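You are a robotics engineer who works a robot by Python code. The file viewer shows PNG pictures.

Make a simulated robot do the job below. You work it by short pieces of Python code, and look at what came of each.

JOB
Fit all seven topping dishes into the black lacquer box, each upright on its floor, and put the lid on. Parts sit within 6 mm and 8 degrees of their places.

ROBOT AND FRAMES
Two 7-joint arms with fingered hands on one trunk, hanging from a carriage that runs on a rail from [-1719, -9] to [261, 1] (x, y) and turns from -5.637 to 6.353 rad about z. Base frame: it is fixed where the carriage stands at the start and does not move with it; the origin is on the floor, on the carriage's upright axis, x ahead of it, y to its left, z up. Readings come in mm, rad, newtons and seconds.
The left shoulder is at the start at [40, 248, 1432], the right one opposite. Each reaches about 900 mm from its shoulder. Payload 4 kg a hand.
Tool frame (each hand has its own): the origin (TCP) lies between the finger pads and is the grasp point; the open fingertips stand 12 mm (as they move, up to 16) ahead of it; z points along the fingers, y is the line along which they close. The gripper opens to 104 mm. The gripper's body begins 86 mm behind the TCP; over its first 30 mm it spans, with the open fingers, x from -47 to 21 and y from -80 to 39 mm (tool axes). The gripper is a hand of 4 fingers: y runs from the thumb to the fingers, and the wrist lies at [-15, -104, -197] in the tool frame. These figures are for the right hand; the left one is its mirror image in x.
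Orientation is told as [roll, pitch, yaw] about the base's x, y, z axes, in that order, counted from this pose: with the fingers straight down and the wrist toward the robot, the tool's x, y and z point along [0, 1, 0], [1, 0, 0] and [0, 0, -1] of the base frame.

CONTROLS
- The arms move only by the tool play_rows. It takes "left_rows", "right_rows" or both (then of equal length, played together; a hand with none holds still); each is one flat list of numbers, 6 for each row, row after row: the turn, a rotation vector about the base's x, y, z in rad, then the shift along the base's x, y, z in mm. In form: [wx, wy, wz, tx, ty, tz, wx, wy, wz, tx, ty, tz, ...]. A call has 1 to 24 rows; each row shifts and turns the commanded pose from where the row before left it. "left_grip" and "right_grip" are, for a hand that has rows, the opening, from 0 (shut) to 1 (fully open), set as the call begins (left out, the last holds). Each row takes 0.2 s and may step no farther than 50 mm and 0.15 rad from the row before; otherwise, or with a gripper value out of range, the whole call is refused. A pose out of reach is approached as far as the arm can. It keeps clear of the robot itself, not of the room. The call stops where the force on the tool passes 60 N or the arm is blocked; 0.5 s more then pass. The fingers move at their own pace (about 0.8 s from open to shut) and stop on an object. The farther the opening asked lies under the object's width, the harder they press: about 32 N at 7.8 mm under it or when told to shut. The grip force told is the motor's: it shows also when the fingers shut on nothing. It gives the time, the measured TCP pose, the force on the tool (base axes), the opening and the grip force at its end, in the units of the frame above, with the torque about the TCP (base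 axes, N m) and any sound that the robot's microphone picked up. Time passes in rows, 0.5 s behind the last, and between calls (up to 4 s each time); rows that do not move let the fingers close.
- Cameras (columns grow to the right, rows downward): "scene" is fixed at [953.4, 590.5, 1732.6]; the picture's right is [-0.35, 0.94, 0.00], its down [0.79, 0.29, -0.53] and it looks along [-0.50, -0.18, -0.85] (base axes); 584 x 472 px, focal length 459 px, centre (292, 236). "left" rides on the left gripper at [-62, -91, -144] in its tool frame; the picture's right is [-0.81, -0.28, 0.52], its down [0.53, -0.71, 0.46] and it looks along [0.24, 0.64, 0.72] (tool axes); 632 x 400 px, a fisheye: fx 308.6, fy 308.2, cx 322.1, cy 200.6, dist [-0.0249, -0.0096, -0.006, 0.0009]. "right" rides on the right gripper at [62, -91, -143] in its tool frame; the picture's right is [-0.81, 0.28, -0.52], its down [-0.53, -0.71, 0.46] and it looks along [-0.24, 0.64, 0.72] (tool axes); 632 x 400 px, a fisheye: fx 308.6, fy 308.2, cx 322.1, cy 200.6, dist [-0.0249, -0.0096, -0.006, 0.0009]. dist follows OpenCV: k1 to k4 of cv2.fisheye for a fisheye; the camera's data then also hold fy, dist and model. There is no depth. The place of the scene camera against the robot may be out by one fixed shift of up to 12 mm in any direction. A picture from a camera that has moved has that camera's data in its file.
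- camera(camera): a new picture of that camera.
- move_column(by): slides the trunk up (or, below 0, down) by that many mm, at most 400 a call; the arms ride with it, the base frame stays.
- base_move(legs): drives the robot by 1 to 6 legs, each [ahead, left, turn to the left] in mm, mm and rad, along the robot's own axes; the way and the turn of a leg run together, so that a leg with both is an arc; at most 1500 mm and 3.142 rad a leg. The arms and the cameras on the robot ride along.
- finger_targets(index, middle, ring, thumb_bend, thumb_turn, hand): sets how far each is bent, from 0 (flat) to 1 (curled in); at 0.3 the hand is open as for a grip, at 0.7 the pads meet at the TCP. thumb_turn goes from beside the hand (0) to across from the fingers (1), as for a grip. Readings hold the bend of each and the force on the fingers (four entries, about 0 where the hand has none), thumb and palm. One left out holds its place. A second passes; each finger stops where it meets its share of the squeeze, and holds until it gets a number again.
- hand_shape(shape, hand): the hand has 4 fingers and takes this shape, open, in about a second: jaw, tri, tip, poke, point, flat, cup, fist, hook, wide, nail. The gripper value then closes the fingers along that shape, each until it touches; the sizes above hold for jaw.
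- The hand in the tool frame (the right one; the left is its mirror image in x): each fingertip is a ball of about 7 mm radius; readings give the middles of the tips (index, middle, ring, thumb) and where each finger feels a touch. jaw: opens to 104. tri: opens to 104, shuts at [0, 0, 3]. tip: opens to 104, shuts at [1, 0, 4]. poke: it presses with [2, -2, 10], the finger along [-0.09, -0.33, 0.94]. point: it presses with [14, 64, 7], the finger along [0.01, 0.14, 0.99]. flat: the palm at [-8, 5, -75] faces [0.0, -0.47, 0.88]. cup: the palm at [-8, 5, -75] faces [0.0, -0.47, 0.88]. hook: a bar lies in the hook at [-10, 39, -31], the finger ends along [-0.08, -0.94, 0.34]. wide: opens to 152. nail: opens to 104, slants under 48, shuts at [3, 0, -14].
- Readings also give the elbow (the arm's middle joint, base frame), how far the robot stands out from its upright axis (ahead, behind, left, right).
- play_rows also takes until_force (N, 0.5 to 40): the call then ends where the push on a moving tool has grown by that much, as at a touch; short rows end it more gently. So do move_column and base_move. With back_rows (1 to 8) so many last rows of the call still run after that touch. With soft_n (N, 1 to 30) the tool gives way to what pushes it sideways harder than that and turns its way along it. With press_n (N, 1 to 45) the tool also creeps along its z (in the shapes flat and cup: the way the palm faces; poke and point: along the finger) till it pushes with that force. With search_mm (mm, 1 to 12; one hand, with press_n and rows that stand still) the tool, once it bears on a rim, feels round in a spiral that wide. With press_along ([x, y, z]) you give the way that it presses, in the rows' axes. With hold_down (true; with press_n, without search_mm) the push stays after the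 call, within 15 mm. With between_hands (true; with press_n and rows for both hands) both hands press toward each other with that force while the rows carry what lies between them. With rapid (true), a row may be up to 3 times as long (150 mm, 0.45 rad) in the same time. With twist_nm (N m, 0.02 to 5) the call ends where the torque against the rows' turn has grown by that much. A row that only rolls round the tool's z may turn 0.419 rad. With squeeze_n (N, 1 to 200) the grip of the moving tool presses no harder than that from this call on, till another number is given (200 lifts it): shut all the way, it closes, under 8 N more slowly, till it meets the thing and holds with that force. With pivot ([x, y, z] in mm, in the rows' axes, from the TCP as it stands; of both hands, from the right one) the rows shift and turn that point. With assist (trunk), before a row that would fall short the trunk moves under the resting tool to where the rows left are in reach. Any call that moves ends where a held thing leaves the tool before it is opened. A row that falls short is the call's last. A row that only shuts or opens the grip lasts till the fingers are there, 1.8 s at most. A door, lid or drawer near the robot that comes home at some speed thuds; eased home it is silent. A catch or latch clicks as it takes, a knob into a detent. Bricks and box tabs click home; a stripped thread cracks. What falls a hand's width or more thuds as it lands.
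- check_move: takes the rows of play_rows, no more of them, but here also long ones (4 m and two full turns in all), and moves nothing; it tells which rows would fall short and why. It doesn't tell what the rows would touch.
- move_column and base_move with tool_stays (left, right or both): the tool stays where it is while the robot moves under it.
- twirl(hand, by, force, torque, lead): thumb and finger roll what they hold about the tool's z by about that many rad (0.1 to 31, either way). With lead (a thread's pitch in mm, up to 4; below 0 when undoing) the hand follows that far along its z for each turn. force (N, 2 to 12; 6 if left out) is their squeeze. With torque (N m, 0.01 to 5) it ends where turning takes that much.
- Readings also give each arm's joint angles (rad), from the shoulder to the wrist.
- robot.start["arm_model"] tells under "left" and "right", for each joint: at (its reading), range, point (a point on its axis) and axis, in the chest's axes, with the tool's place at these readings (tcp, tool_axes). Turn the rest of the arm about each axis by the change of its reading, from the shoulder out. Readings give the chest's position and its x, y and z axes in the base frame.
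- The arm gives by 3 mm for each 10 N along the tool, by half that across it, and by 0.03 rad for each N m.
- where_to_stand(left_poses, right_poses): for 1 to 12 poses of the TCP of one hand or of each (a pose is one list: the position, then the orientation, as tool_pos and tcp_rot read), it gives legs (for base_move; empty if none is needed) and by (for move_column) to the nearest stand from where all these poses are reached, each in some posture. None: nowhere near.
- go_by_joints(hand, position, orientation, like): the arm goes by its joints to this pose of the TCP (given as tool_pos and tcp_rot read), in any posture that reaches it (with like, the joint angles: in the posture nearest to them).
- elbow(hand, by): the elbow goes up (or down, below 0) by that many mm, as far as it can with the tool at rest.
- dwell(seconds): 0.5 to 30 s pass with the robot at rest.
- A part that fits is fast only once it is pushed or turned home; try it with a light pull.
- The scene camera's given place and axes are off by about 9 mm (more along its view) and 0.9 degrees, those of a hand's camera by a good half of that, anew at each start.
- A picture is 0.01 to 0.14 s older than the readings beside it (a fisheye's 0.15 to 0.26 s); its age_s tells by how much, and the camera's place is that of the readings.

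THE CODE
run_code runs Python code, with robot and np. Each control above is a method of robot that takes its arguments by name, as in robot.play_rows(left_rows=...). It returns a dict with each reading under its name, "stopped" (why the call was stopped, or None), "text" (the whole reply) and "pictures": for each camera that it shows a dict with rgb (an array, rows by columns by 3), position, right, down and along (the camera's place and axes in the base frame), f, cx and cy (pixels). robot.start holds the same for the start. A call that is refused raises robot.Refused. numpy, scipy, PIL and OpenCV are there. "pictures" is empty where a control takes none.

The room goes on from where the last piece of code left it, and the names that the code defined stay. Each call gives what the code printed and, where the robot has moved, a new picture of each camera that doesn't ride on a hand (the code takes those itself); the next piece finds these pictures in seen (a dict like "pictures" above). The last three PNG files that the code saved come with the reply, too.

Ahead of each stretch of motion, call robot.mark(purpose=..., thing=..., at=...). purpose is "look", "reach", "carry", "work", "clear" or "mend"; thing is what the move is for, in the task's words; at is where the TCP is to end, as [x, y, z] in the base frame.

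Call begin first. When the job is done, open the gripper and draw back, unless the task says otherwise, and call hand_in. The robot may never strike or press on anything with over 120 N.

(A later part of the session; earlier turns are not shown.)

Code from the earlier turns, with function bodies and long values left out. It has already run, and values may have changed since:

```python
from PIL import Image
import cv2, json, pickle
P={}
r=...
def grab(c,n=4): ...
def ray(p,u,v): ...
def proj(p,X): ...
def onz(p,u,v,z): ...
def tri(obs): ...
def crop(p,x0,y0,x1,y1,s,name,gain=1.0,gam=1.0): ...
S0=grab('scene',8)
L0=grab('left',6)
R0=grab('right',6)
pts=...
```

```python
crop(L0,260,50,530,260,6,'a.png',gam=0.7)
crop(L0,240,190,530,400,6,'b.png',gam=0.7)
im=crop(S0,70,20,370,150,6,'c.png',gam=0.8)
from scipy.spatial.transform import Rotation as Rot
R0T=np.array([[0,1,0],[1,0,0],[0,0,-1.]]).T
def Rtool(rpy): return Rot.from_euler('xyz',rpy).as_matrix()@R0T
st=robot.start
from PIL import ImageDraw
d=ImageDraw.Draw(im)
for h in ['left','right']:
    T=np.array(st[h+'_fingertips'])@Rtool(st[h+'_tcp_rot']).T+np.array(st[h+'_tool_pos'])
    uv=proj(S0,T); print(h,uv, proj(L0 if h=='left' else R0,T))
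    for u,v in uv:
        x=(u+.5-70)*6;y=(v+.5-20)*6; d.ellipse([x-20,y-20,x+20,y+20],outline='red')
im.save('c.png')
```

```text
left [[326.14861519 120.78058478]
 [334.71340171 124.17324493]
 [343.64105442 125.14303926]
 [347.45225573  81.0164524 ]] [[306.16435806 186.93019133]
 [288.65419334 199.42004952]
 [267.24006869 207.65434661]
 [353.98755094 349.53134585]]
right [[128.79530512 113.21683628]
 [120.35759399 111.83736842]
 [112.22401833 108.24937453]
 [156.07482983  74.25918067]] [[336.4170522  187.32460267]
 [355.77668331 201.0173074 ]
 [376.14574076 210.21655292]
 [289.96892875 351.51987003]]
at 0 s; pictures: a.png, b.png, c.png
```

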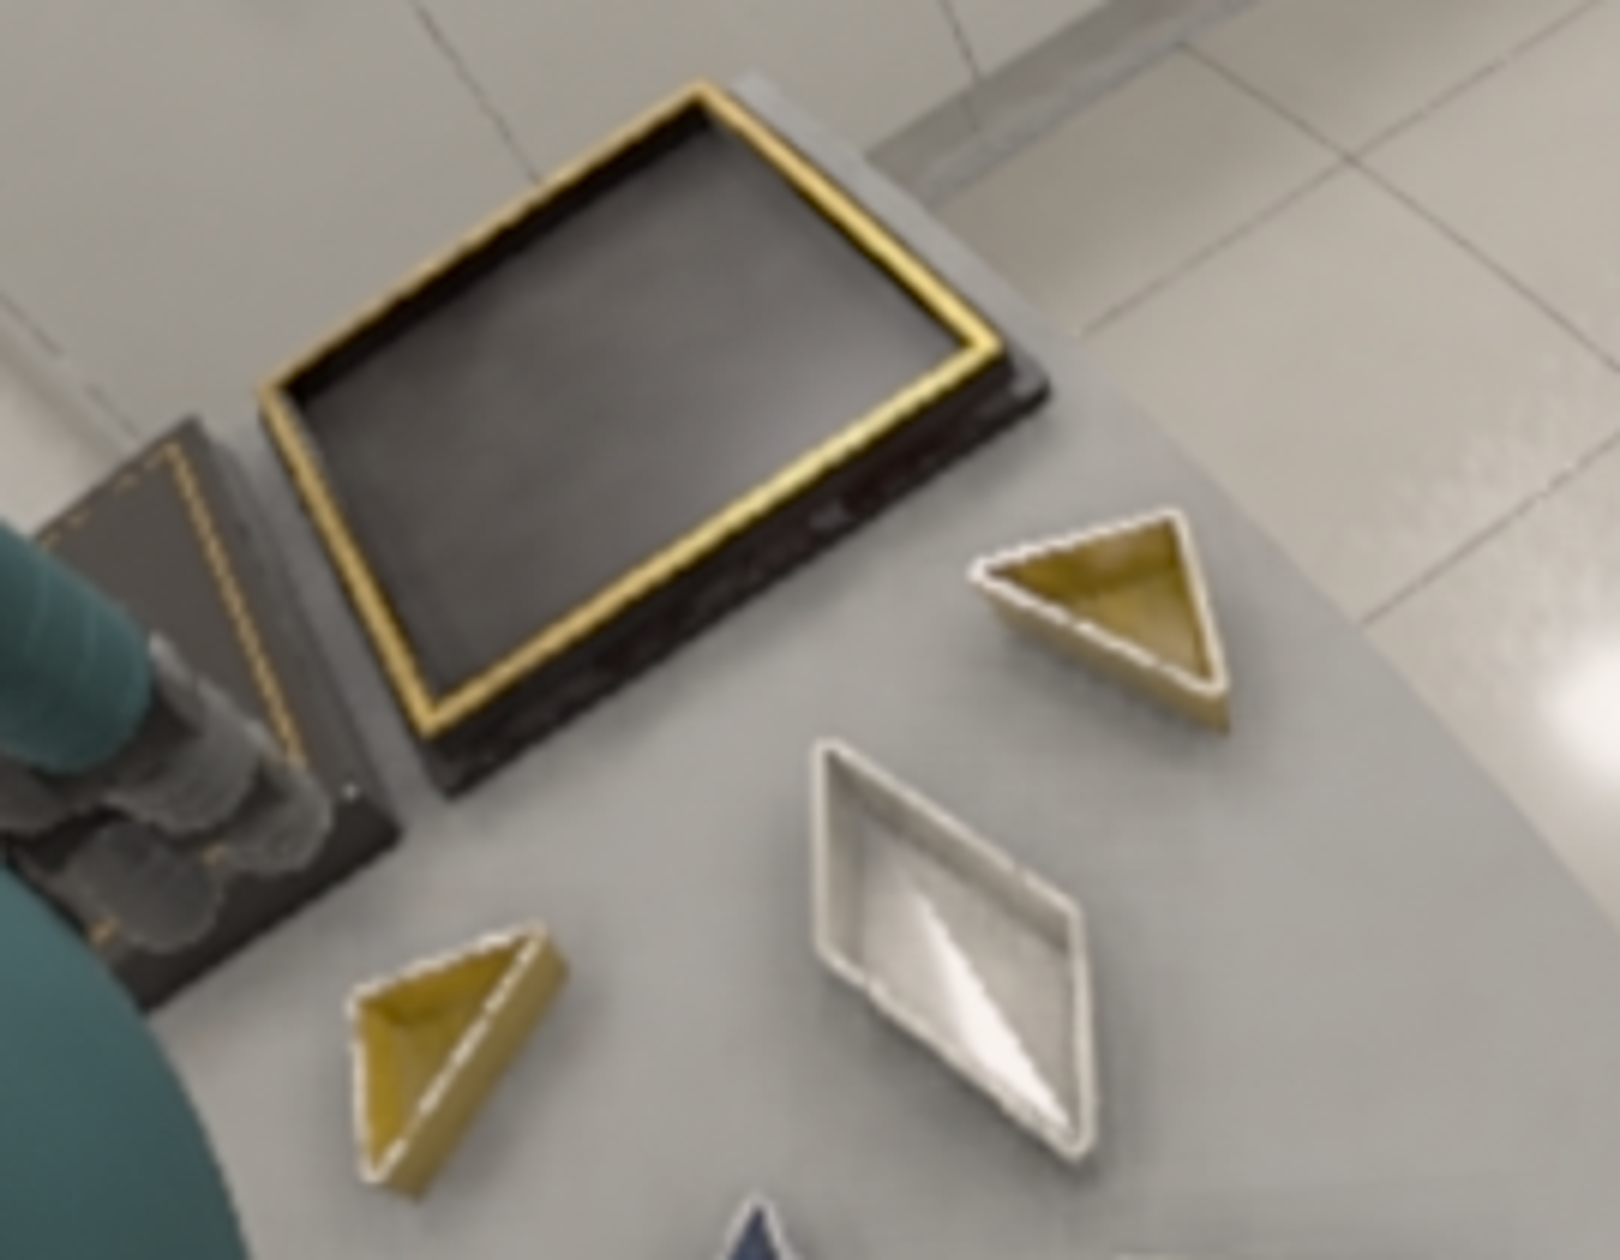

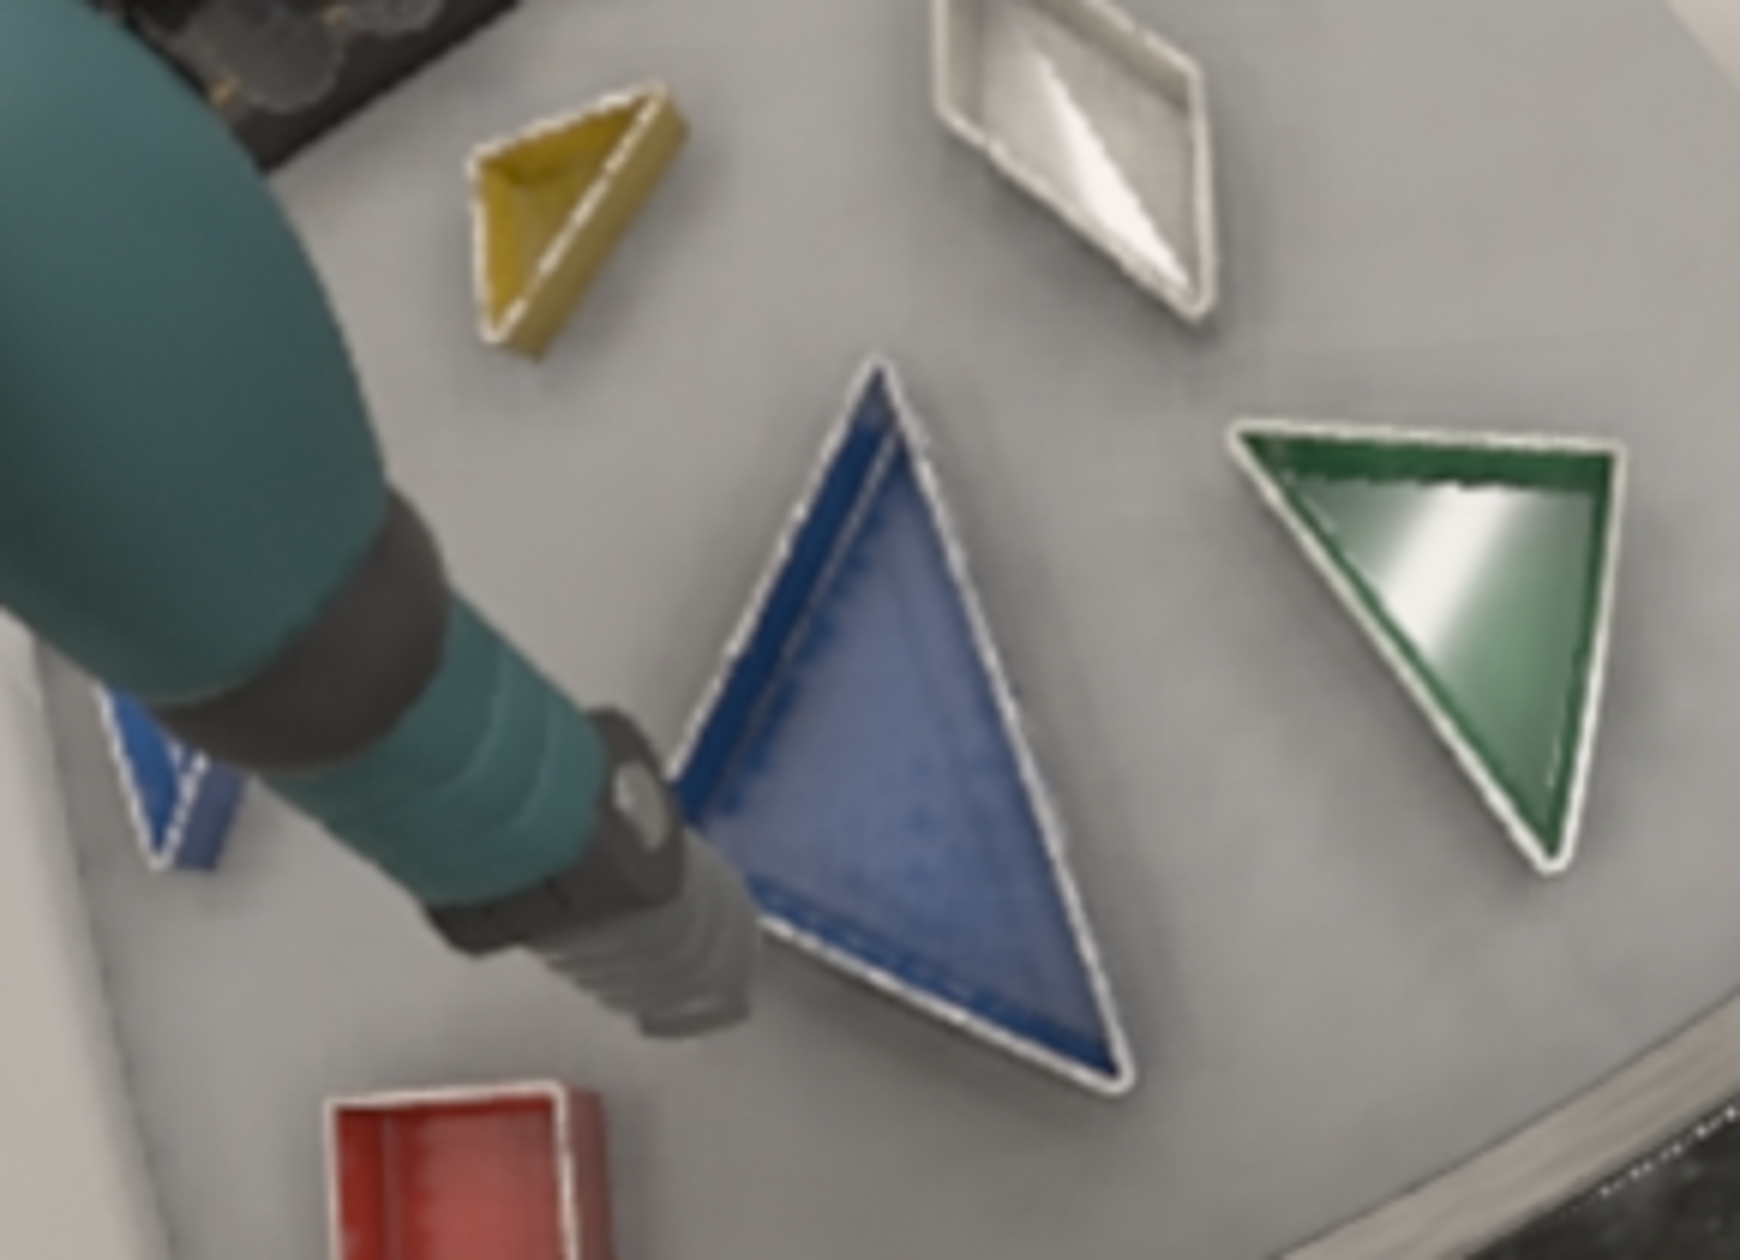

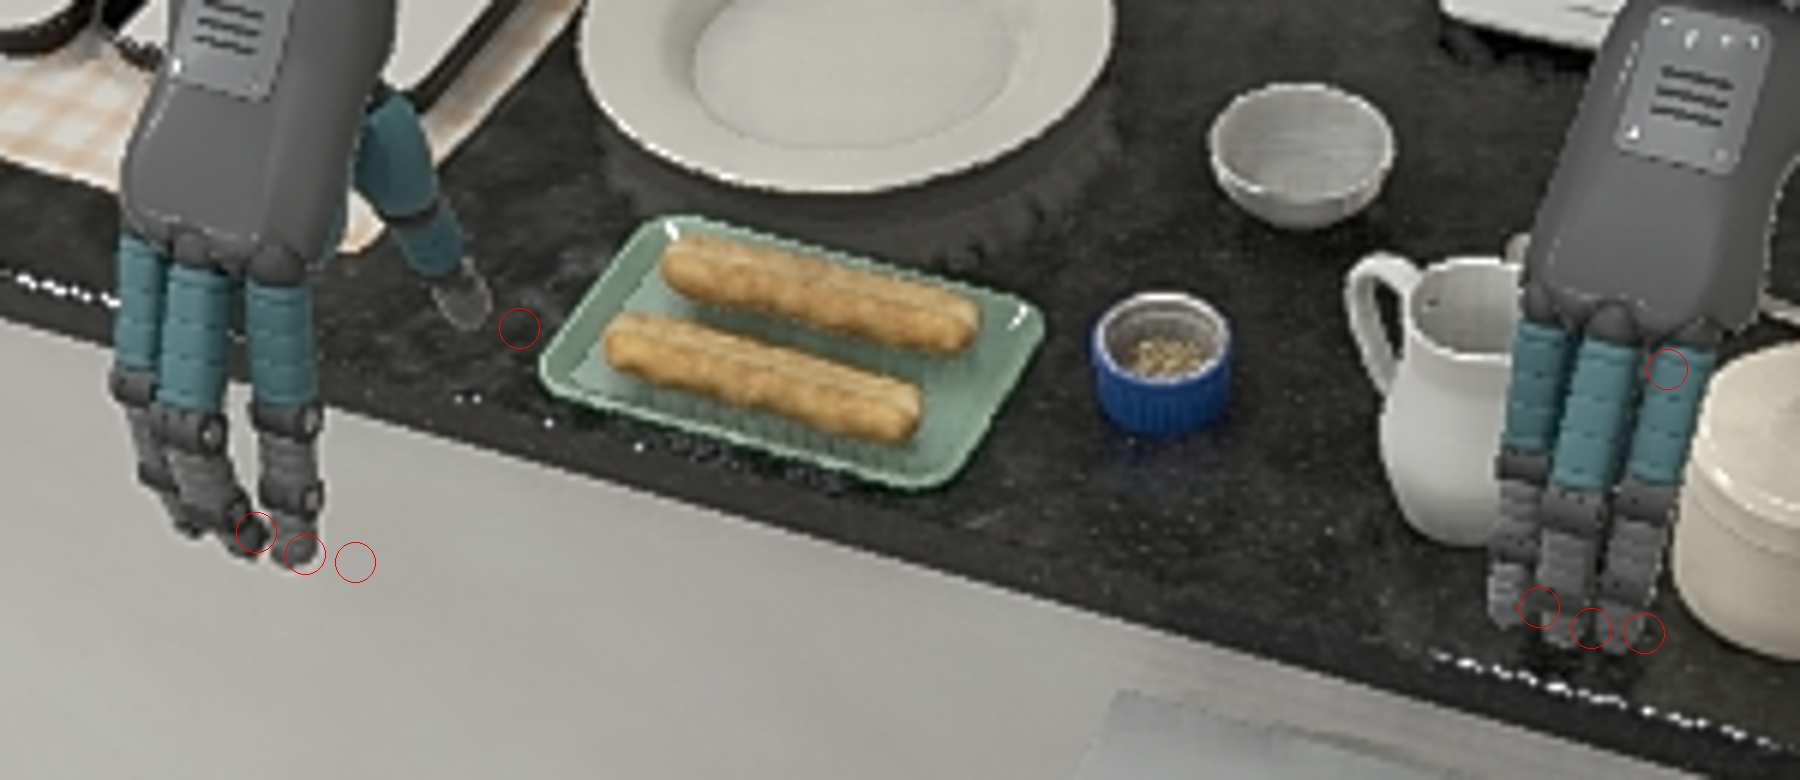

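```python
from scipy.optimize import least_squares
from scipy.ndimage import map_coordinates, gaussian_filter
np.set_printoptions(precision=2,suppress=True,linewidth=160)
def cp(x0,y0,s,l): return [None if a is None else (x0+a[0]/s-.5,y0+a[1]/s-.5) for a in l]
clk={'S':{},'L':{},'R':{}}
for k,l in dict(green=[(648,95),(455,187),(578,345)],blueA=[(888,172),(692,528),(1031,431)],red=[(1258,250),(1172,366),(1328,450),(1412,331)],
 yelA=[(198,508),(71,608),(188,714)],par=[(530,400),(400,492),(383,718),(523,614)],yelB=[(887,763),(648,803),(796,900)],blueB=[(1385,664),(1072,832),(1320,1162)]).items(): clk['S'][k]=cp(195,140,6,l)
clk['S']['box']=cp(110,265,5,[(391,73),(118,585),(680,806),(892,243)])
clk['S']['lid']=cp(110,265,5,[(1000,282),(803,838),None,(1543,464)])
for k,l in dict(box=[(990,343),(703,92),(272,390),(428,722)],yelA=[(1218,690),(1177,517),(975,572)],par=[(1082,1153),(1075,910),(822,743),(822,950)],yelB=[(373,1178),(542,930),(356,1000)]).items(): clk['L'][k]=cp(260,50,6,l)
for k,l in dict(blueA=[(1125,1088),(877,358),None],green=[(1553,870),(1620,446),(1232,428)],red=[None,(562,1087),(328,1105),None],blueB=[(160,862),None,None]).items(): clk['L'][k]=cp(240,190,6,l)
for k,l in dict(box=[(1143,783),(1482,438),(1037,180),(625,440)],yelB=[(197,603),(413,617),(352,503)],yelA=[(745,1135),(953,1027),(843,852)],par=[(263,1187),(478,1082),(617,780),(412,862)],blueA=[None,(183,918),None],lid=[(545,370),(958,123),None,(275,182)]).items(): clk['R'][k]=cp(0,0,6,l)
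clk['R']['green']=cp(0,0,2,[None,(81,553),(57,423)])
def corr(p,c):
    q=dict(p); M=np.stack([p['right'],p['down'],p['along']],1)
    U,_,Vt=np.linalg.svd(M); M=U@Vt
    q['position']=p['position']+M@c[:3]
    M=M@Rot.from_rotvec(c[3:6]*1e-3).as_matrix()
    q['right'],q['down'],q['along']=M.T
    return q
names=['green','blueA','red','yelA','par','yelB','blueB','box','lid']
V0={}
for k in names:
    V0[k]=np.array([onz(S0,*a,872)[:2] if a else [860,730] for a in clk['S'][k]])
tipsW={h:np.array(st[h+'_fingertips'])@Rtool(st[h+'_tcp_rot']).T+np.array(st[h+'_tool_pos']) for h in ['left','right']}
tipobs=[('S',tipsW['right'][0],cp(70,20,6,[(295,546)])[0]),('S',tipsW['right'][1],cp(70,20,6,[(246,537)])[0]),('S',tipsW['right'][3],cp(70,20,6,[(468,308)])[0]),
('S',tipsW['left'][0],cp(70,20,6,[(1508,606)])[0]),('S',tipsW['left'][1],cp(70,20,6,[(1562,627)])[0]),('S',tipsW['left'][2],cp(70,20,6,[(1615,634)])[0])]
def unpack(x):
    C={'S':x[0:6],'L':x[6:12],'R':x[12:18]}; z=x[18:21]; i=21; V={}
    for k in names:
        n=len(V0[k]); zz=z[1] if k=='box' else z[2] if k=='lid' else z[0]
        V[k]=np.c_[x[i:i+2*n].reshape(n,2),np.full(n,zz)]; i+=2*n
    return C,z,V
cams0={'S':S0,'L':L0,'R':R0}
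def res0(x):
    C,z,V=unpack(x); r=[]
    cams={k:corr(cams0[k],C[k]) for k in C}
    for c in clk:
        for k,l in clk[c].items():
            uv=proj(cams[c],V[k])
            for a,b in zip(l,uv):
                if a: r+=list((b-a)/0.7)
    for c,X,a in tipobs: r+=list((proj(cams[c],X)[0]-a)/1.0)
    r+=list(C['S']/np.array([8,8,10,10,10,10]))+list(C['L']/np.array([3,3,3,6,6,6]))+list(C['R']/np.array([3,3,3,6,6,6]))
    r+=list((V['lid'][2]-(V['lid'][1]+V['lid'][3]-V['lid'][0]))[:2])
    return np.array(r)
x0=np.r_[np.zeros(18),872,872,885,np.concatenate([V0[k].ravel() for k in names])]
s=least_squares(res0,x0); C,z,V=unpack(s.x); xs0=s.x
print(C,z,np.sqrt(np.mean(s.fun**2)))
def sides(v): return np.linalg.norm(np.roll(v,-1,0)-v,axis=1)
for k in names: print(k,V[k][:,:2].round(1).tolist(),sides(V[k]))
```

```text
{'S': array([ 3.38, -0.27, 18.12,  2.88, 10.48, -6.65]), 'L': array([ 1.84,  0.95, -4.56,  4.62, -0.92, -0.42]), 'R': array([-0.13, -2.95, -1.44,  5.42,  1.62,  1.76])} [878.77 879.79 885.81] 0.462577155864217
green [[215.6, 359.3], [288.8, 302.1], [343.9, 376.1]] [ 92.95  92.31 129.38]
blueA [[218.4, 461.5], [409.0, 445.1], [321.4, 548.8]] [191.31 135.73 135.01]
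red [[205.6, 608.9], [272.3, 589.6], [289.5, 656.0], [223.6, 673.3]] [69.4  68.63 68.13 66.88]
yelA [[463.1, 272.5], [518.9, 248.3], [542.9, 305.0]] [60.84 61.58 86.14]
par [[374.3, 368.6], [431.2, 338.4], [520.5, 370.4], [463.6, 399.9]] [64.48 94.81 64.12 94.64]
yelB [[476.4, 540.2], [519.7, 467.1], [536.0, 526.9]] [84.9  61.93 61.02]
blueB [[375.5, 693.1], [478.8, 606.6], [565.1, 711.2]] [134.74 135.63 190.41]
box [[615.6, 253.7], [832.4, 257.9], [830.1, 474.1], [613.4, 470.7]] [216.83 216.18 216.75 217.05]
lid [[614.5, 515.7], [826.6, 518.5], [824.8, 728.7], [612.7, 725.8]] [212.13 210.17 212.13 210.17]
at 0 s; pictures: none, as the robot has not moved
```

```python
def feat(p,kind):
    key='feat_'+kind
    if key not in p:
        a=p['img']
        if kind=='white': f=a.min(2)
        elif kind=='gold': f=0.5*(a[...,0]+a[...,1])-0.8*a[...,2]
        p[key]=f
    return p[key]
def ridge_pts(p,q,A,B,kind='white',w=2.5,trim=6,step=1.5,thr=12,mask=None,half=None):
    # p: picture, q: corrected camera; A,B: 3D ends. returns pixel points on ridge centre
    f=feat(p,kind); L=np.linalg.norm(B-A)
    ua,ub=proj(q,[A,B]); n=int(np.clip(np.linalg.norm(ub-ua)/step,4,60))
    t=np.linspace(trim/L,1-trim/L,n); X=A+t[:,None]*(B-A)
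    uv=proj(q,X); tv=proj(q,X+(B-A)/L)-uv; tv/=np.linalg.norm(tv,axis=1)[:,None]; nv=np.c_[-tv[:,1],tv[:,0]]
    out=[]; H,W=f.shape
    dirn=(B-A)/L; nn=np.cross(dirn,[0,0,1.]); nn/=np.linalg.norm(nn)
    pw=np.abs(np.sum((proj(q,X+nn)-uv)*nv,1))  # px per mm
    for c,nr,tr,ppm in zip(uv,nv,tv,pw):
        hw=(half if half else 1.5)*ppm+1.3
        ss=np.arange(-(w+hw+.5),w+hw+.51,0.125)
        pts=c+ss[:,None]*nr
        if pts[:,0].min()<1 or pts[:,0].max()>W-2 or pts[:,1].min()<1 or pts[:,1].max()>H-2: continue
        if mask is not None and mask[np.round(pts[:,1]).astype(int),np.round(pts[:,0]).astype(int)].any(): continue
        pr=np.mean([map_coordinates(f,[(pts+k*tr)[:,1],(pts+k*tr)[:,0]],order=1) for k in (-.7,0,.7)],0)
        m=int(round(hw/0.125)); idx=np.where(np.abs(ss)<=w)[0]
        sc=np.array([pr[i]-max(pr[max(i-m,0)],pr[min(i+m,len(pr)-1)]) for i in idx]); i=idx[np.argmax(sc)]
        if sc.max()<thr or i in(idx[0],idx[-1]): continue
        lo=max(i-m,0);hi=min(i+m,len(pr)-1); j=lo+np.argmax(pr[lo:hi+1]); pk=pr[j]
        la=(pk+pr[lo:j+1].min())/2; lb=(pk+pr[j:hi+1].min())/2
        a=j
        while a>lo and pr[a]>la:a-=1
        b=j
        while b<hi and pr[b]>lb:b+=1
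        if a==j or b==j: continue
        sa=ss[a]+0.125*(la-pr[a])/(pr[a+1]-pr[a]+1e-9); sb=ss[b]-0.125*(lb-pr[b])/(pr[b-1]-pr[b]+1e-9)
        out.append(np.r_[c+nr*(sa+sb)/2,(sb-sa)/ppm])
    return np.array(out).reshape(-1,3)
def camrays(p,uv):
    q=dict(p); q['right'],q['down'],q['along']=np.eye(3)
    return np.array([ray(q,u,v) for u,v in uv[:,:2]])
def lineres(q,rays,A,B):
    n=np.cross(A-q['position'],B-q['position']); n/=np.linalg.norm(n)
    return rays@np.array([n@q['right'],n@q['down'],n@q['along']])*q['f']
def overlay(p,q,polys,box,s,name,pts=None,gam=0.7):
    im=crop(p,*box,s,name,gam=gam); d=ImageDraw.Draw(im)
    for v,col in polys:
        for A,B in zip(v,np.roll(v,-1,0)):
            uv=proj(q,A+np.linspace(0,1,12)[:,None]*(B-A)); d.line([((u+.5-box[0])*s,(w+.5-box[1])*s) for u,w in uv],fill=col)
    if pts is not None:
        for u,w in pts[:,:2]:
            x=(u+.5-box[0])*s;y=(w+.5-box[1])*s; d.ellipse([x-1.5,y-1.5,x+1.5,y+1.5],fill='magenta')
    im.save(name); return im
def polymask(p,poly,s=2):
    m=np.zeros(p['img'].shape[:2],np.uint8); cv2.fillPoly(m,[np.round(np.array(poly)/s).astype(np.int32)],1); return m>0
maskL=polymask(L0,[(0,270),(330,270),(430,225),(500,245),(640,360),(625,410),(570,430),(630,560),(720,620),(745,725),(690,735),(520,625),(400,560),(280,680),(240,800),(0,800)])
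def vign(p): return cv2.dilate((p['img'].max(2)<8).astype(np.uint8),np.ones((7,7)))>0
masks={'S':None,'L':maskL,'R':polymask(R0,[(0,0),(135,0),(70,100),(25,220),(8,320),(5,480),(25,600),(70,720),(135,800),(0,800)])}
x=xs0.copy()
for it in range(2):
    C,z,V=unpack(x); obs=[]
    for c in 'SLR':
        q=corr(cams0[c],C[c])
        for k in names:
            n=len(V[k])
            for i in range(n):
                kind='gold' if k in('box','lid') else 'white'
                pts=ridge_pts(cams0[c],q,V[k][i],V[k][(i+1)%n],kind,w=1.5,mask=masks[c],half=3.5 if k=='box' else 1.5,trim=9)
                if len(pts)>=4: obs.append((c,k,i,pts,camrays(q,pts)))
    def res1(x):
        C,z,V=unpack(x); cams={k:corr(cams0[k],C[k]) for k in C}; r=[]
        for c,k,i,pts,rays in obs:
            r.append(lineres(cams[c],rays,V[k][i],V[k][(i+1)%len(V[k])])/0.2*np.sqrt(3/len(pts)))
        for c,X,a in tipobs: r.append((proj(cams[c],X)[0]-a)/1.0)
        r+=[C['S']/np.array([8,8,10,10,10,10]),C['L']/np.array([3,3,3,6,6,6]),C['R']/np.array([3,3,3,6,6,6])]
        r.append((V['lid'][2]-(V['lid'][1]+V['lid'][3]-V['lid'][0]))[:2])
        return np.concatenate(r)
    s=least_squares(res1,x,loss='soft_l1'); x=s.x
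C,z,V=unpack(x); xs1=x
print(C,z)
for k in names: print(k,V[k][:,:2].round(1).tolist(),sides(V[k]))
cams={k:corr(cams0[k],C[k]) for k in C}
for c,k,i,pts,rays in obs:
    r=lineres(cams[c],rays,V[k][i],V[k][(i+1)%len(V[k])]); print(c,k,i,len(pts),'%.2f %.2f w %.1f'%(r.mean(),r.std(),np.median(pts[:,2])),end=' | ')
def inset(v,d):
    v=np.array(v,float); n=len(v); e=np.roll(v,-1,0)-v; e=e[:,:2]/np.linalg.norm(e[:,:2],axis=1)[:,None]
    sg=np.sign(e[0,0]*e[1,1]-e[0,1]*e[1,0]); nn=sg*np.c_[-e[:,1],e[:,0]]; o=v.copy()
    for i in range(n):
        o[i,:2]=v[i,:2]+np.linalg.solve(np.array([nn[i-1],nn[i]]),[d,d])
    return o
dz=lambda v,h: v+np.array([0,0,h])
polys=[(V[k],'red') for k in names]+[(dz(inset(V[k],-1.5),-24),'cyan') for k in names[:7]]
overlay(R0,cams['R'],polys,(0,0,270,210),6,'a.png'); overlay(S0,cams['S'],polys,(195,140,445,345),6,'b.png');overlay(L0,cams['L'],polys,(280,50,530,260),6,'c.png');
```

```text
{'S': array([-0.58, -3.57, 16.5 , -0.98, 15.16, -7.65]), 'L': array([ 0.4 ,  2.84, -5.11,  3.07,  5.28, -0.17]), 'R': array([ 1.11, -3.23, -3.62,  0.71,  3.04, -3.69])} [875.92 877.23 881.79]
green [[208.1, 360.1], [286.4, 301.2], [345.5, 378.9]] [ 98.    97.65 138.66]
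blueA [[212.0, 461.1], [411.4, 442.8], [320.4, 551.4]] [200.21 141.67 141.13]
red [[202.7, 608.6], [270.5, 590.8], [288.1, 658.3], [220.5, 676.0]] [70.1  69.7  69.88 69.78]
yelA [[456.9, 271.8], [518.6, 245.5], [545.0, 307.5]] [67.12 67.4  95.08]
par [[369.1, 368.4], [429.0, 338.4], [523.5, 369.5], [461.7, 399.9]] [66.93 99.54 68.86 97.79]
yelB [[470.5, 544.7], [519.1, 462.5], [536.1, 527.6]] [95.46 67.27 67.75]
blueB [[368.0, 696.1], [477.3, 606.0], [567.0, 714.5]] [141.59 140.8  199.87]
box [[614.7, 252.4], [833.4, 255.7], [830.8, 474.3], [611.6, 471.2]] [218.78 218.55 219.21 218.79]
lid [[613.5, 515.2], [827.3, 518.2], [824.4, 732.0], [610.6, 729.0]] [213.82 213.86 213.84 213.84]
S green 0 24 0.02 0.08 w 4.0 | S green 1 23 -0.03 0.05 w 3.7 | S green 2 30 -0.05 0.13 w 3.4 | S blueA 0 45 0.01 0.07 w 3.3 | S blueA 1 40 -0.08 0.10 w 3.6 | S blueA 2 34 -0.02 0.07 w 3.6 | S red 0 16 0.03 0.05 w 3.4 | S red 1 20 -0.02 0.05 w 4.0 | S red 2 16 0.03 0.04 w 3.3 | S red 3 20 -0.00 0.04 w 4.0 | S yelA 0 18 0.04 0.05 w 3.6 | S yelA 1 18 -0.04 0.05 w 3.3 | S yelA 2 25 -0.02 0.10 w 2.7 | S par 0 18 -0.10 0.11 w 3.5 | S par 1 26 0.00 0.14 w 2.7 | S par 2 19 0.14 0.06 w 3.3 | S par 3 24 -0.01 0.11 w 3.3 | S yelB 0 29 -0.08 0.12 w 2.9 | S yelB 1 21 -0.07 0.04 w 3.4 | S yelB 2 19 -0.04 0.11 w 3.4 | S blueB 0 40 -0.02 0.06 w 3.2 | S blueB 1 47 0.00 0.05 w 3.2 | S blueB 2 57 -0.03 0.12 w 2.6 | S box 0 60 0.08 0.05 w 5.9 | S box 1 60 -0.02 0.05 w 5.7 | S box 2 60 0.01 0.07 w 5.9 | S box 3 60 -0.04 0.05 w 6.1 | S lid 0 60 -0.01 0.04 w 3.8 | S lid 1 44 -0.00 0.04 w 3.3 | S lid 2 57 -0.00 0.03 w 3.4 | S lid 3 60 -0.00 0.04 w 3.9 | L green 0 49 0.03 0.03 w 2.9 | L green 1 45 0.03 0.10 w 3.0 | L green 2 60 0.02 0.05 w 3.2 | L blueA 0 60 0.01 0.17 w 3.4 | L blueA 1 43 0.08 0.12 w 3.9 | L blueA 2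 41 0.01 0.05 w 3.3 | L red 0 19 -0.02 0.10 w 3.4 | L red 1 25 0.01 0.10 w 3.3 | L red 2 17 -0.03 0.06 w 3.7 | L yelA 0 21 -0.02 0.07 w 3.6 | L yelA 1 25 0.03 0.08 w 4.6 | L yelA 2 32 -0.01 0.08 w 4.2 | L par 0 27 0.05 0.11 w 3.7 | L par 1 34 -0.08 0.07 w 3.9 | L par 2 23 -0.05 0.05 w 3.9 | L par 3 15 -0.05 0.37 w 3.7 | L yelB 0 36 0.11 0.08 w 4.8 | L yelB 1 16 0.10 0.14 w 4.7 | L yelB 2 14 0.02 0.24 w 3.9 | L blueB 0 9 0.02 0.06 w 5.2 | L blueB 2 11 0.03 0.11 w 4.7 | L box 0 43 -0.09 0.03 w 7.0 | L box 1 59 0.05 0.08 w 11.4 | L box 2 41 -0.04 0.07 w 7.1 | L box 3 60 0.04 0.06 w 8.2 | L lid 0 30 0.01 0.05 w 5.6 | R green 0 20 -0.04 0.05 w 2.9 | R green 1 46 -0.01 0.18 w 3.1 | R green 2 31 0.01 0.03 w 3.6 | R blueA 0 18 -0.01 0.04 w 4.5 | R blueA 1 15 -0.04 0.07 w 3.4 | R yelA 0 28 -0.00 0.06 w 3.8 | R yelA 1 25 0.01 0.04 w 3.6 | R yelA 2 36 0.03 0.05 w 3.5 | R par 0 27 0.01 0.06 w 3.5 | R par 1 38 0.08 0.08 w 3.6 | R par 2 26 -0.06 0.10 w 4.1 | R par 3 40 -0.00 0.14 w 3.8 | R yelB 0 25 -0.05 0.06 w 4.3 | R yelB 1 15 -0.02 0.02 w 3.8 | R yelB 2 11 0.02 0.05 w 5.1 | R box 0 54 -0.00 0.08 w 6.9 | R box 1 58 -0.00 0.08 w 9.8 | R box 2 54 0.03 0.04 w 8.5 | R box 3 60 0.01 0.03 w 7.0 | R lid 0 45 -0.01 0.04 w 6.8 | R lid 3 34 0.00 0.02 w 5.6 |
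at 0 s; pictures: a.png, b.png, c.png
```

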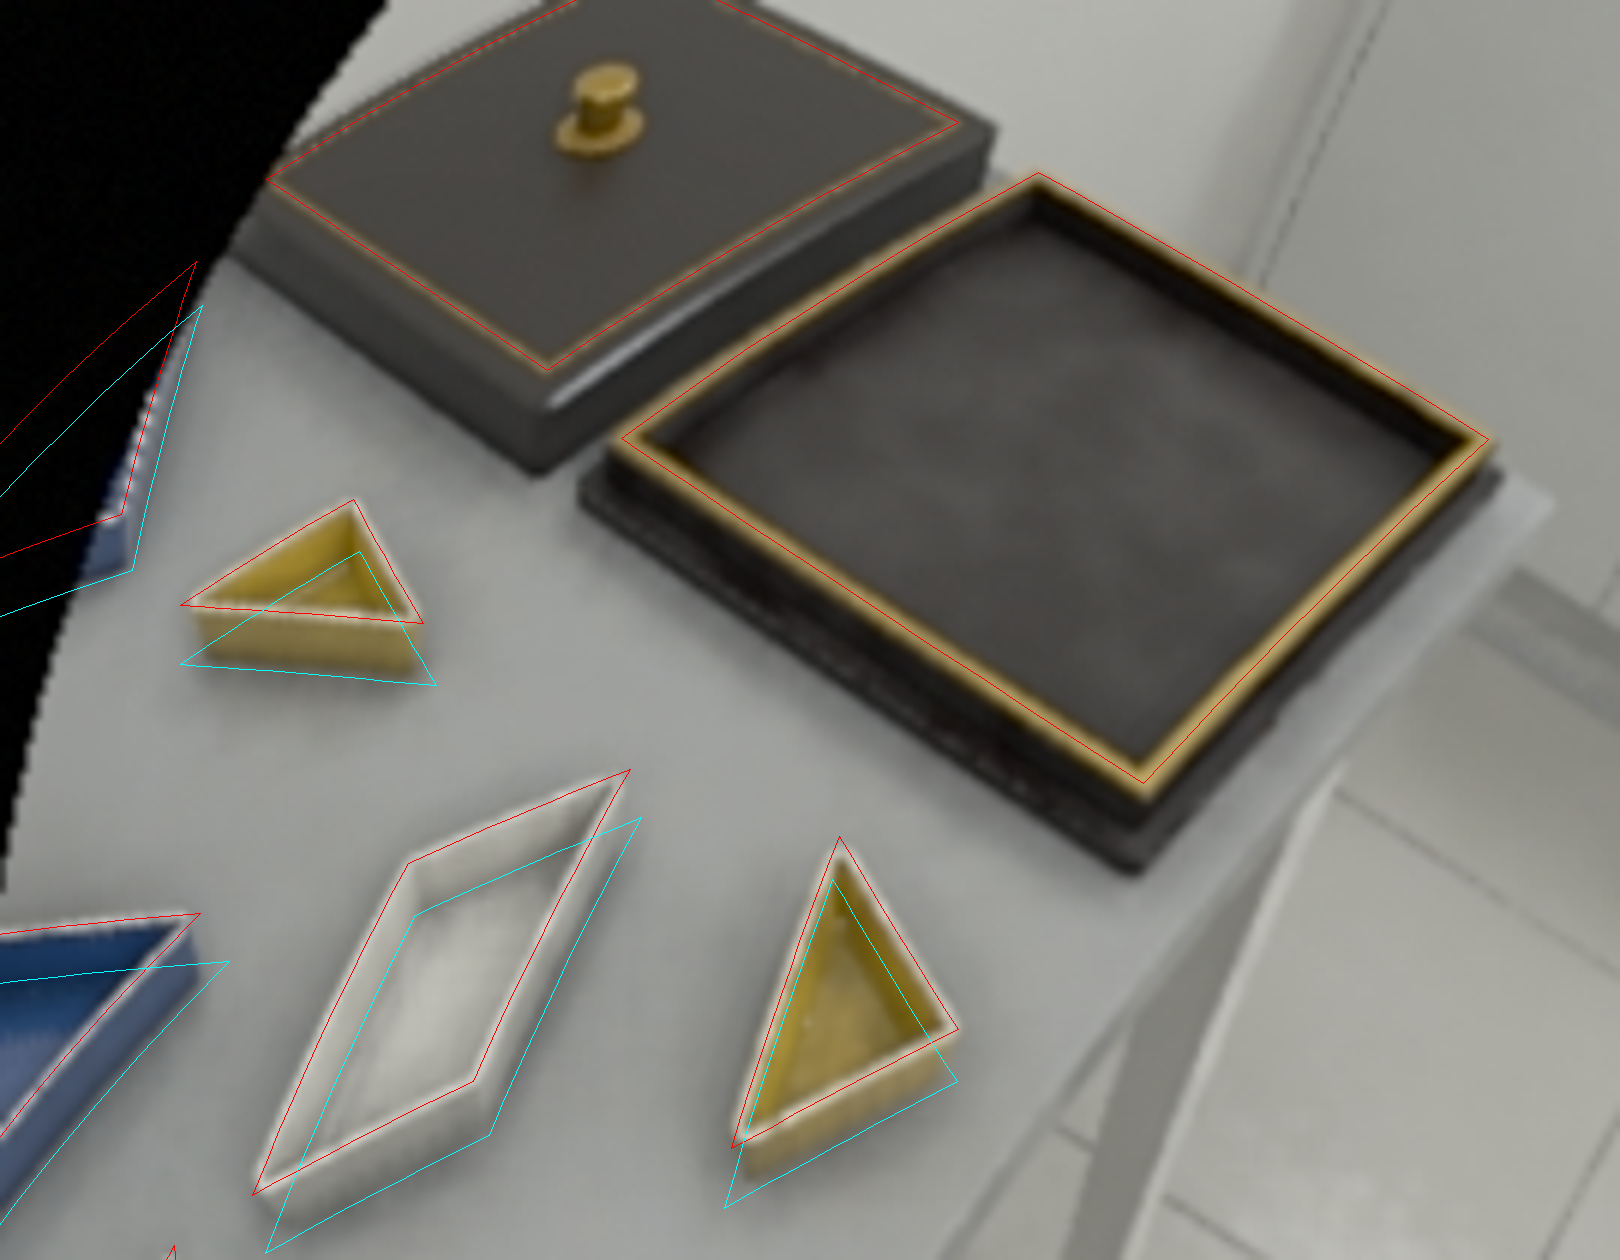

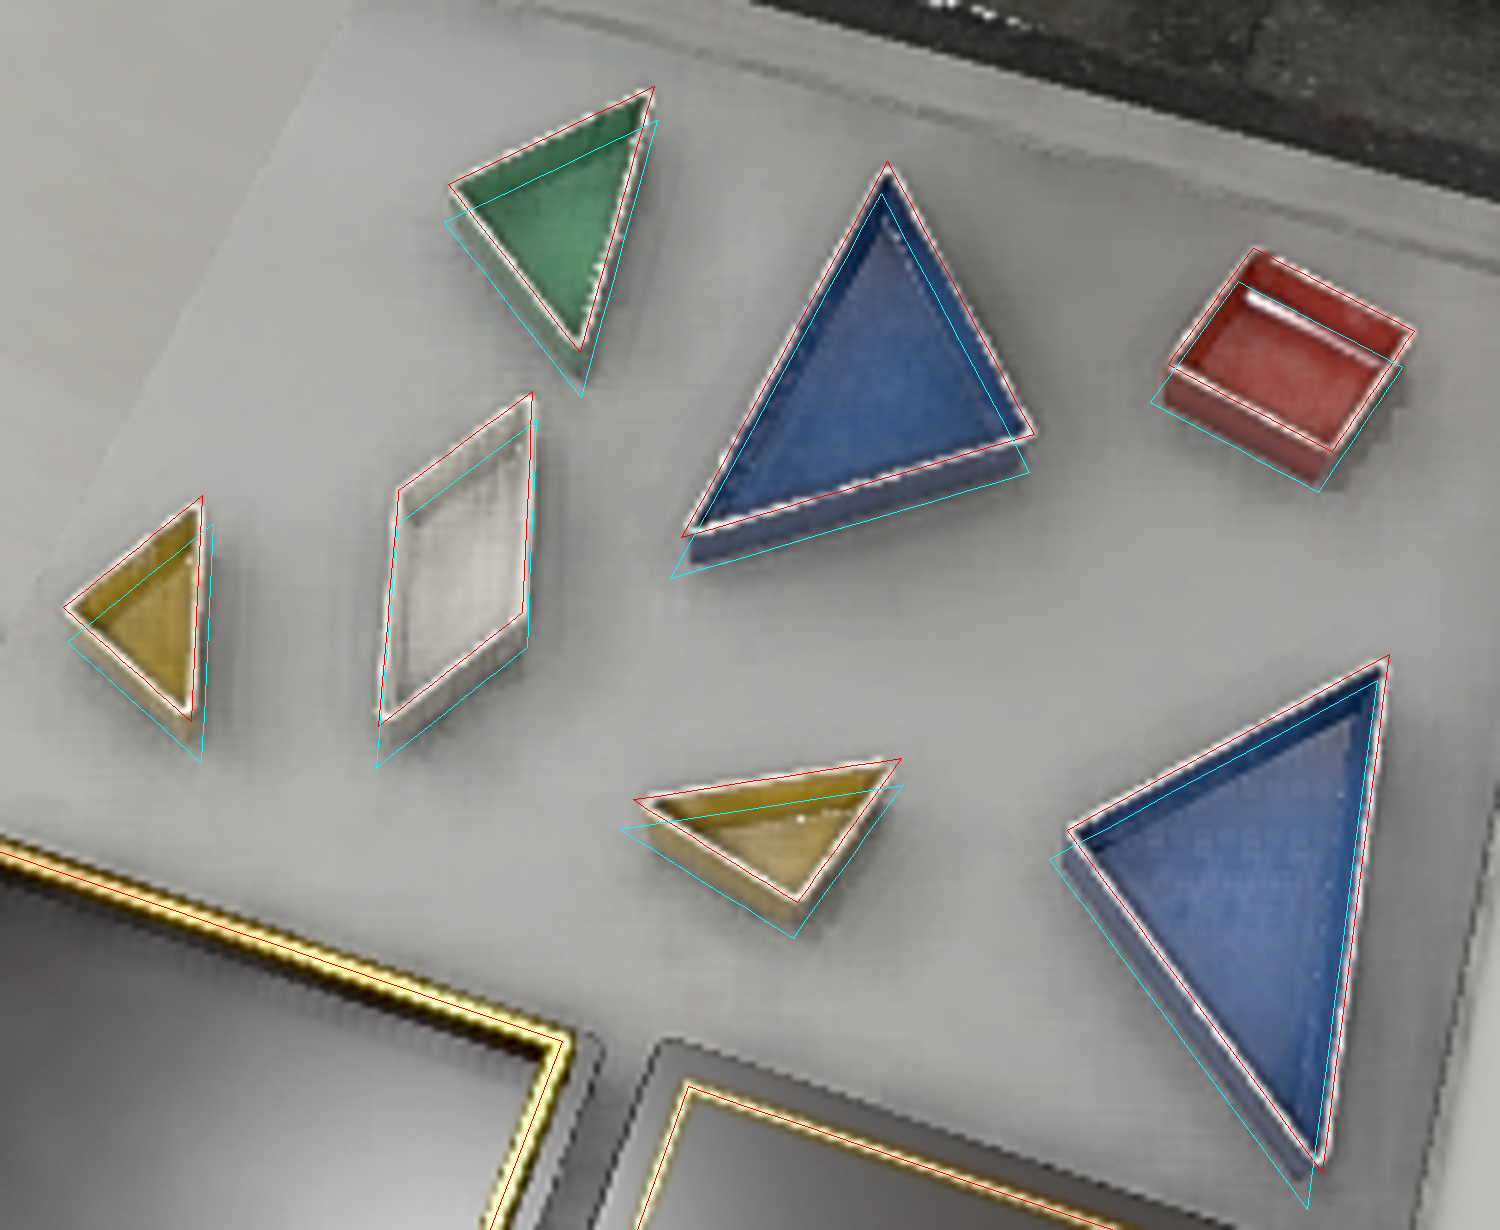

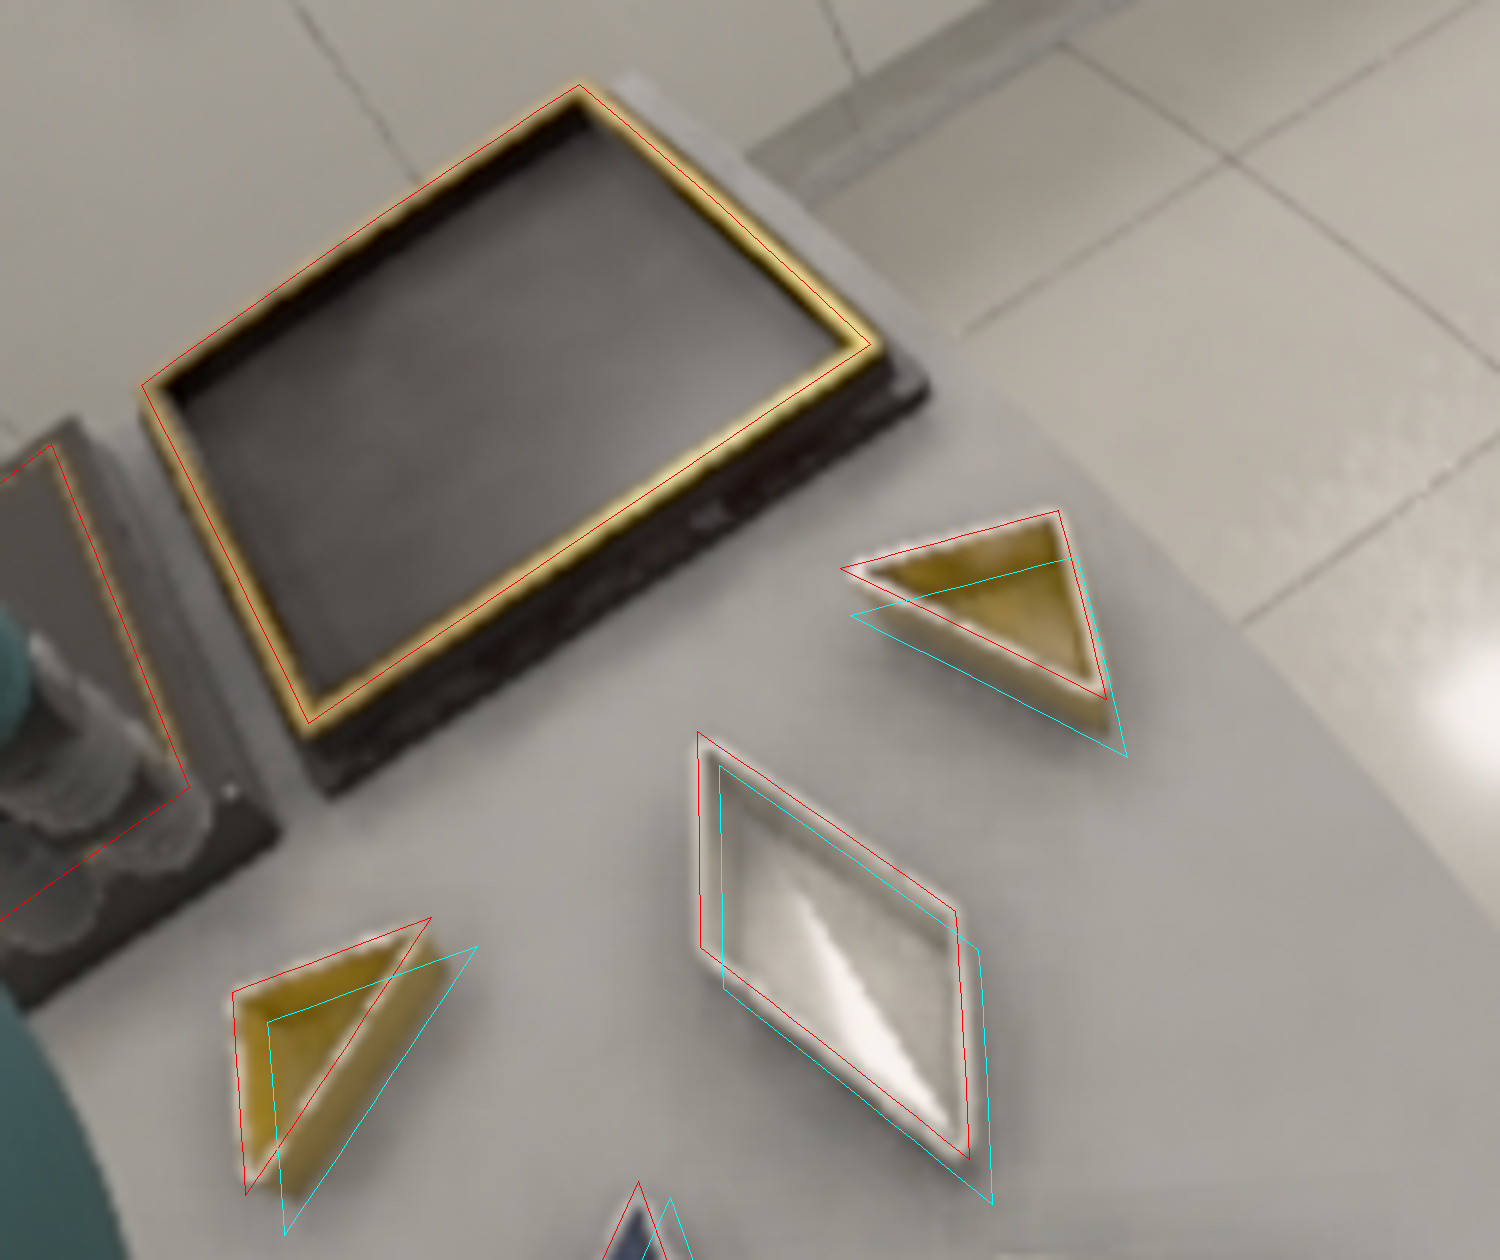

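```python
Sq,Lq,Rq=cams['S'],cams['L'],cams['R']
for nm,(u,v) in dict(tab_near_wall=(1383,570),tab_wall2=(1290,1040),tab_c1=(768,406),tab_c2=(348,1188),wall3=(1228,1400)).items(): print(nm,onz(Sq,u/3-.5,v/3-.5,852))
print('table corner',tri([(Sq,768/3-.5,406/3-.5),(Lq,1187/2-.5,606/2-.5),(Rq,122/2-.5,780/2-.5)]))
print('table corner2',tri([(Sq,*cp(110,265,5,[(27,657)])[0]),(Lq,*cp(260,50,6,[(750,68)])[0]),(Rq,*cp(0,0,6,[(1555,502)])[0])]))
for zc in (880,900,920):
    print(zc,'counter edge S',[onz(Sq,u/3-.5,v/3-.5,zc) for u,v in [(1400,530),(700,340),(100,185)]],'L',[onz(Lq,u/2-.5,v/2-.5,zc) for u,v in [(1000,790),(1200,640)]])
print('knob top',tri([(Sq,*cp(110,265,5,[(1199,622)])[0]),(Rq,*cp(0,0,6,[(606,82)])[0])]))
print('knob base',tri([(Sq,*cp(110,265,5,[(1190,642)])[0]),(Rq,*cp(0,0,6,[(600,130)])[0])]))
print('lid centre',V['lid'].mean(0),'box centre',V['box'].mean(0))
print('rice bag base',onz(Sq,1243/3,390/3,900),onz(Sq,1358/3,415/3,900),'top',[onz(Sq,1400/3,285/3,zz) for zz in (1000,1030,1060)])
print('pot base',onz(Sq,1110/3,388/3,900),'jug base',onz(Sq,935/3,330/3,900))
# box plate & lid outer corners
print('plate',[onz(Sq,*a,858) for a in cp(110,265,5,[(90,618),(703,858),(930,240)])])
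print('lid outer',[onz(Sq,*a,880) for a in cp(110,265,5,[(980,236),(748,868),(1590,445)])])
print('plate bottom corner',tri([(Lq,*cp(260,50,6,[(450,800)])[0]),(Rq,*cp(0,0,6,[(578,505)])[0])]),tri([(Lq,*cp(260,50,6,[(1052,397)])[0]),(Rq,*cp(0,0,6,[(1133,880)])[0])]))
print('lid bottom corner',tri([(Lq,*cp(260,50,6,[(403,835)])[0]),(Rq,*cp(0,0,6,[(538,478)])[0])]))
crop(S0,310,360,390,420,16,'a.png',gam=0.7); crop(R0,70,0,190,90,12,'b.png',gam=0.6); crop(R0,150,60,260,150,12,'c.png',gam=0.45)
```

```text
tab_near_wall [158.28 744.11 852.  ]
tab_wall2 [568.97 749.81 852.  ]
tab_c1 [170.11 215.82 852.  ]
tab_c2 [862.98 229.14 852.  ]
wall3 [790.32 757.85 852.  ]
table corner (array([165.88, 215.72, 848.13]), array([1.7, 0.9, 0.9]))
table corner2 (array([863.51, 227.2 , 849.3 ]), array([0.3, 1.5, 1.5]))
880 counter edge S [array([138.45, 745.18, 880.  ]), array([144.14, 142.96, 880.  ]), array([ 159.39, -461.42,  880.  ])] L [array([138.06, 389.55, 880.  ]), array([141.11, 230.37, 880.  ])]
900 counter edge S [array([157.58, 741.39, 900.  ]), array([163.14, 153.49, 900.  ]), array([ 178.03, -436.5 ,  900.  ])] L [array([140.79, 388.87, 900.  ]), array([143.69, 237.49, 900.  ])]
920 counter edge S [array([176.72, 737.6 , 920.  ]), array([182.13, 164.03, 920.  ]), array([ 196.66, -411.58,  920.  ])] L [array([143.52, 388.18, 920.  ]), array([146.27, 244.6 , 920.  ])]
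knob top (array([717.47, 623.03, 905.69]), array([0.6, 0.6]))
knob base (array([718.8 , 623.22, 882.9 ]), array([0.4, 0.4]))
lid centre [718.96 623.61 881.79] box centre [722.61 363.38 877.23]
rice bag base [ 55.16 597.16 900.  ] [ 48.82 691.51 900.  ] top [array([   8.29,  685.72, 1000.  ]), array([  47.19,  681.56, 1030.  ]), array([  86.08,  677.4 , 1060.  ])]
pot base [ 92.97 493.48 900.  ] jug base [ 80.9  336.26 900.  ]
plate [array([844.55, 244.98, 858.  ]), array([841.48, 486.39, 858.  ]), array([597.67, 481.65, 858.  ])]
lid outer [array([597.97, 502.08, 880.  ]), array([841.65, 504.41, 880.  ]), array([596.35, 743.76, 880.  ])]
plate bottom corner (array([602.12, 481.31, 851.02]), array([0.7, 0.7])) (array([604.29, 242.38, 852.26]), array([0.2, 0.2]))
lid bottom corner (array([598.46, 500.07, 854.18]), array([0.2, 0.2]))
at 0 s; pictures: a.png, b.png, c.png
```

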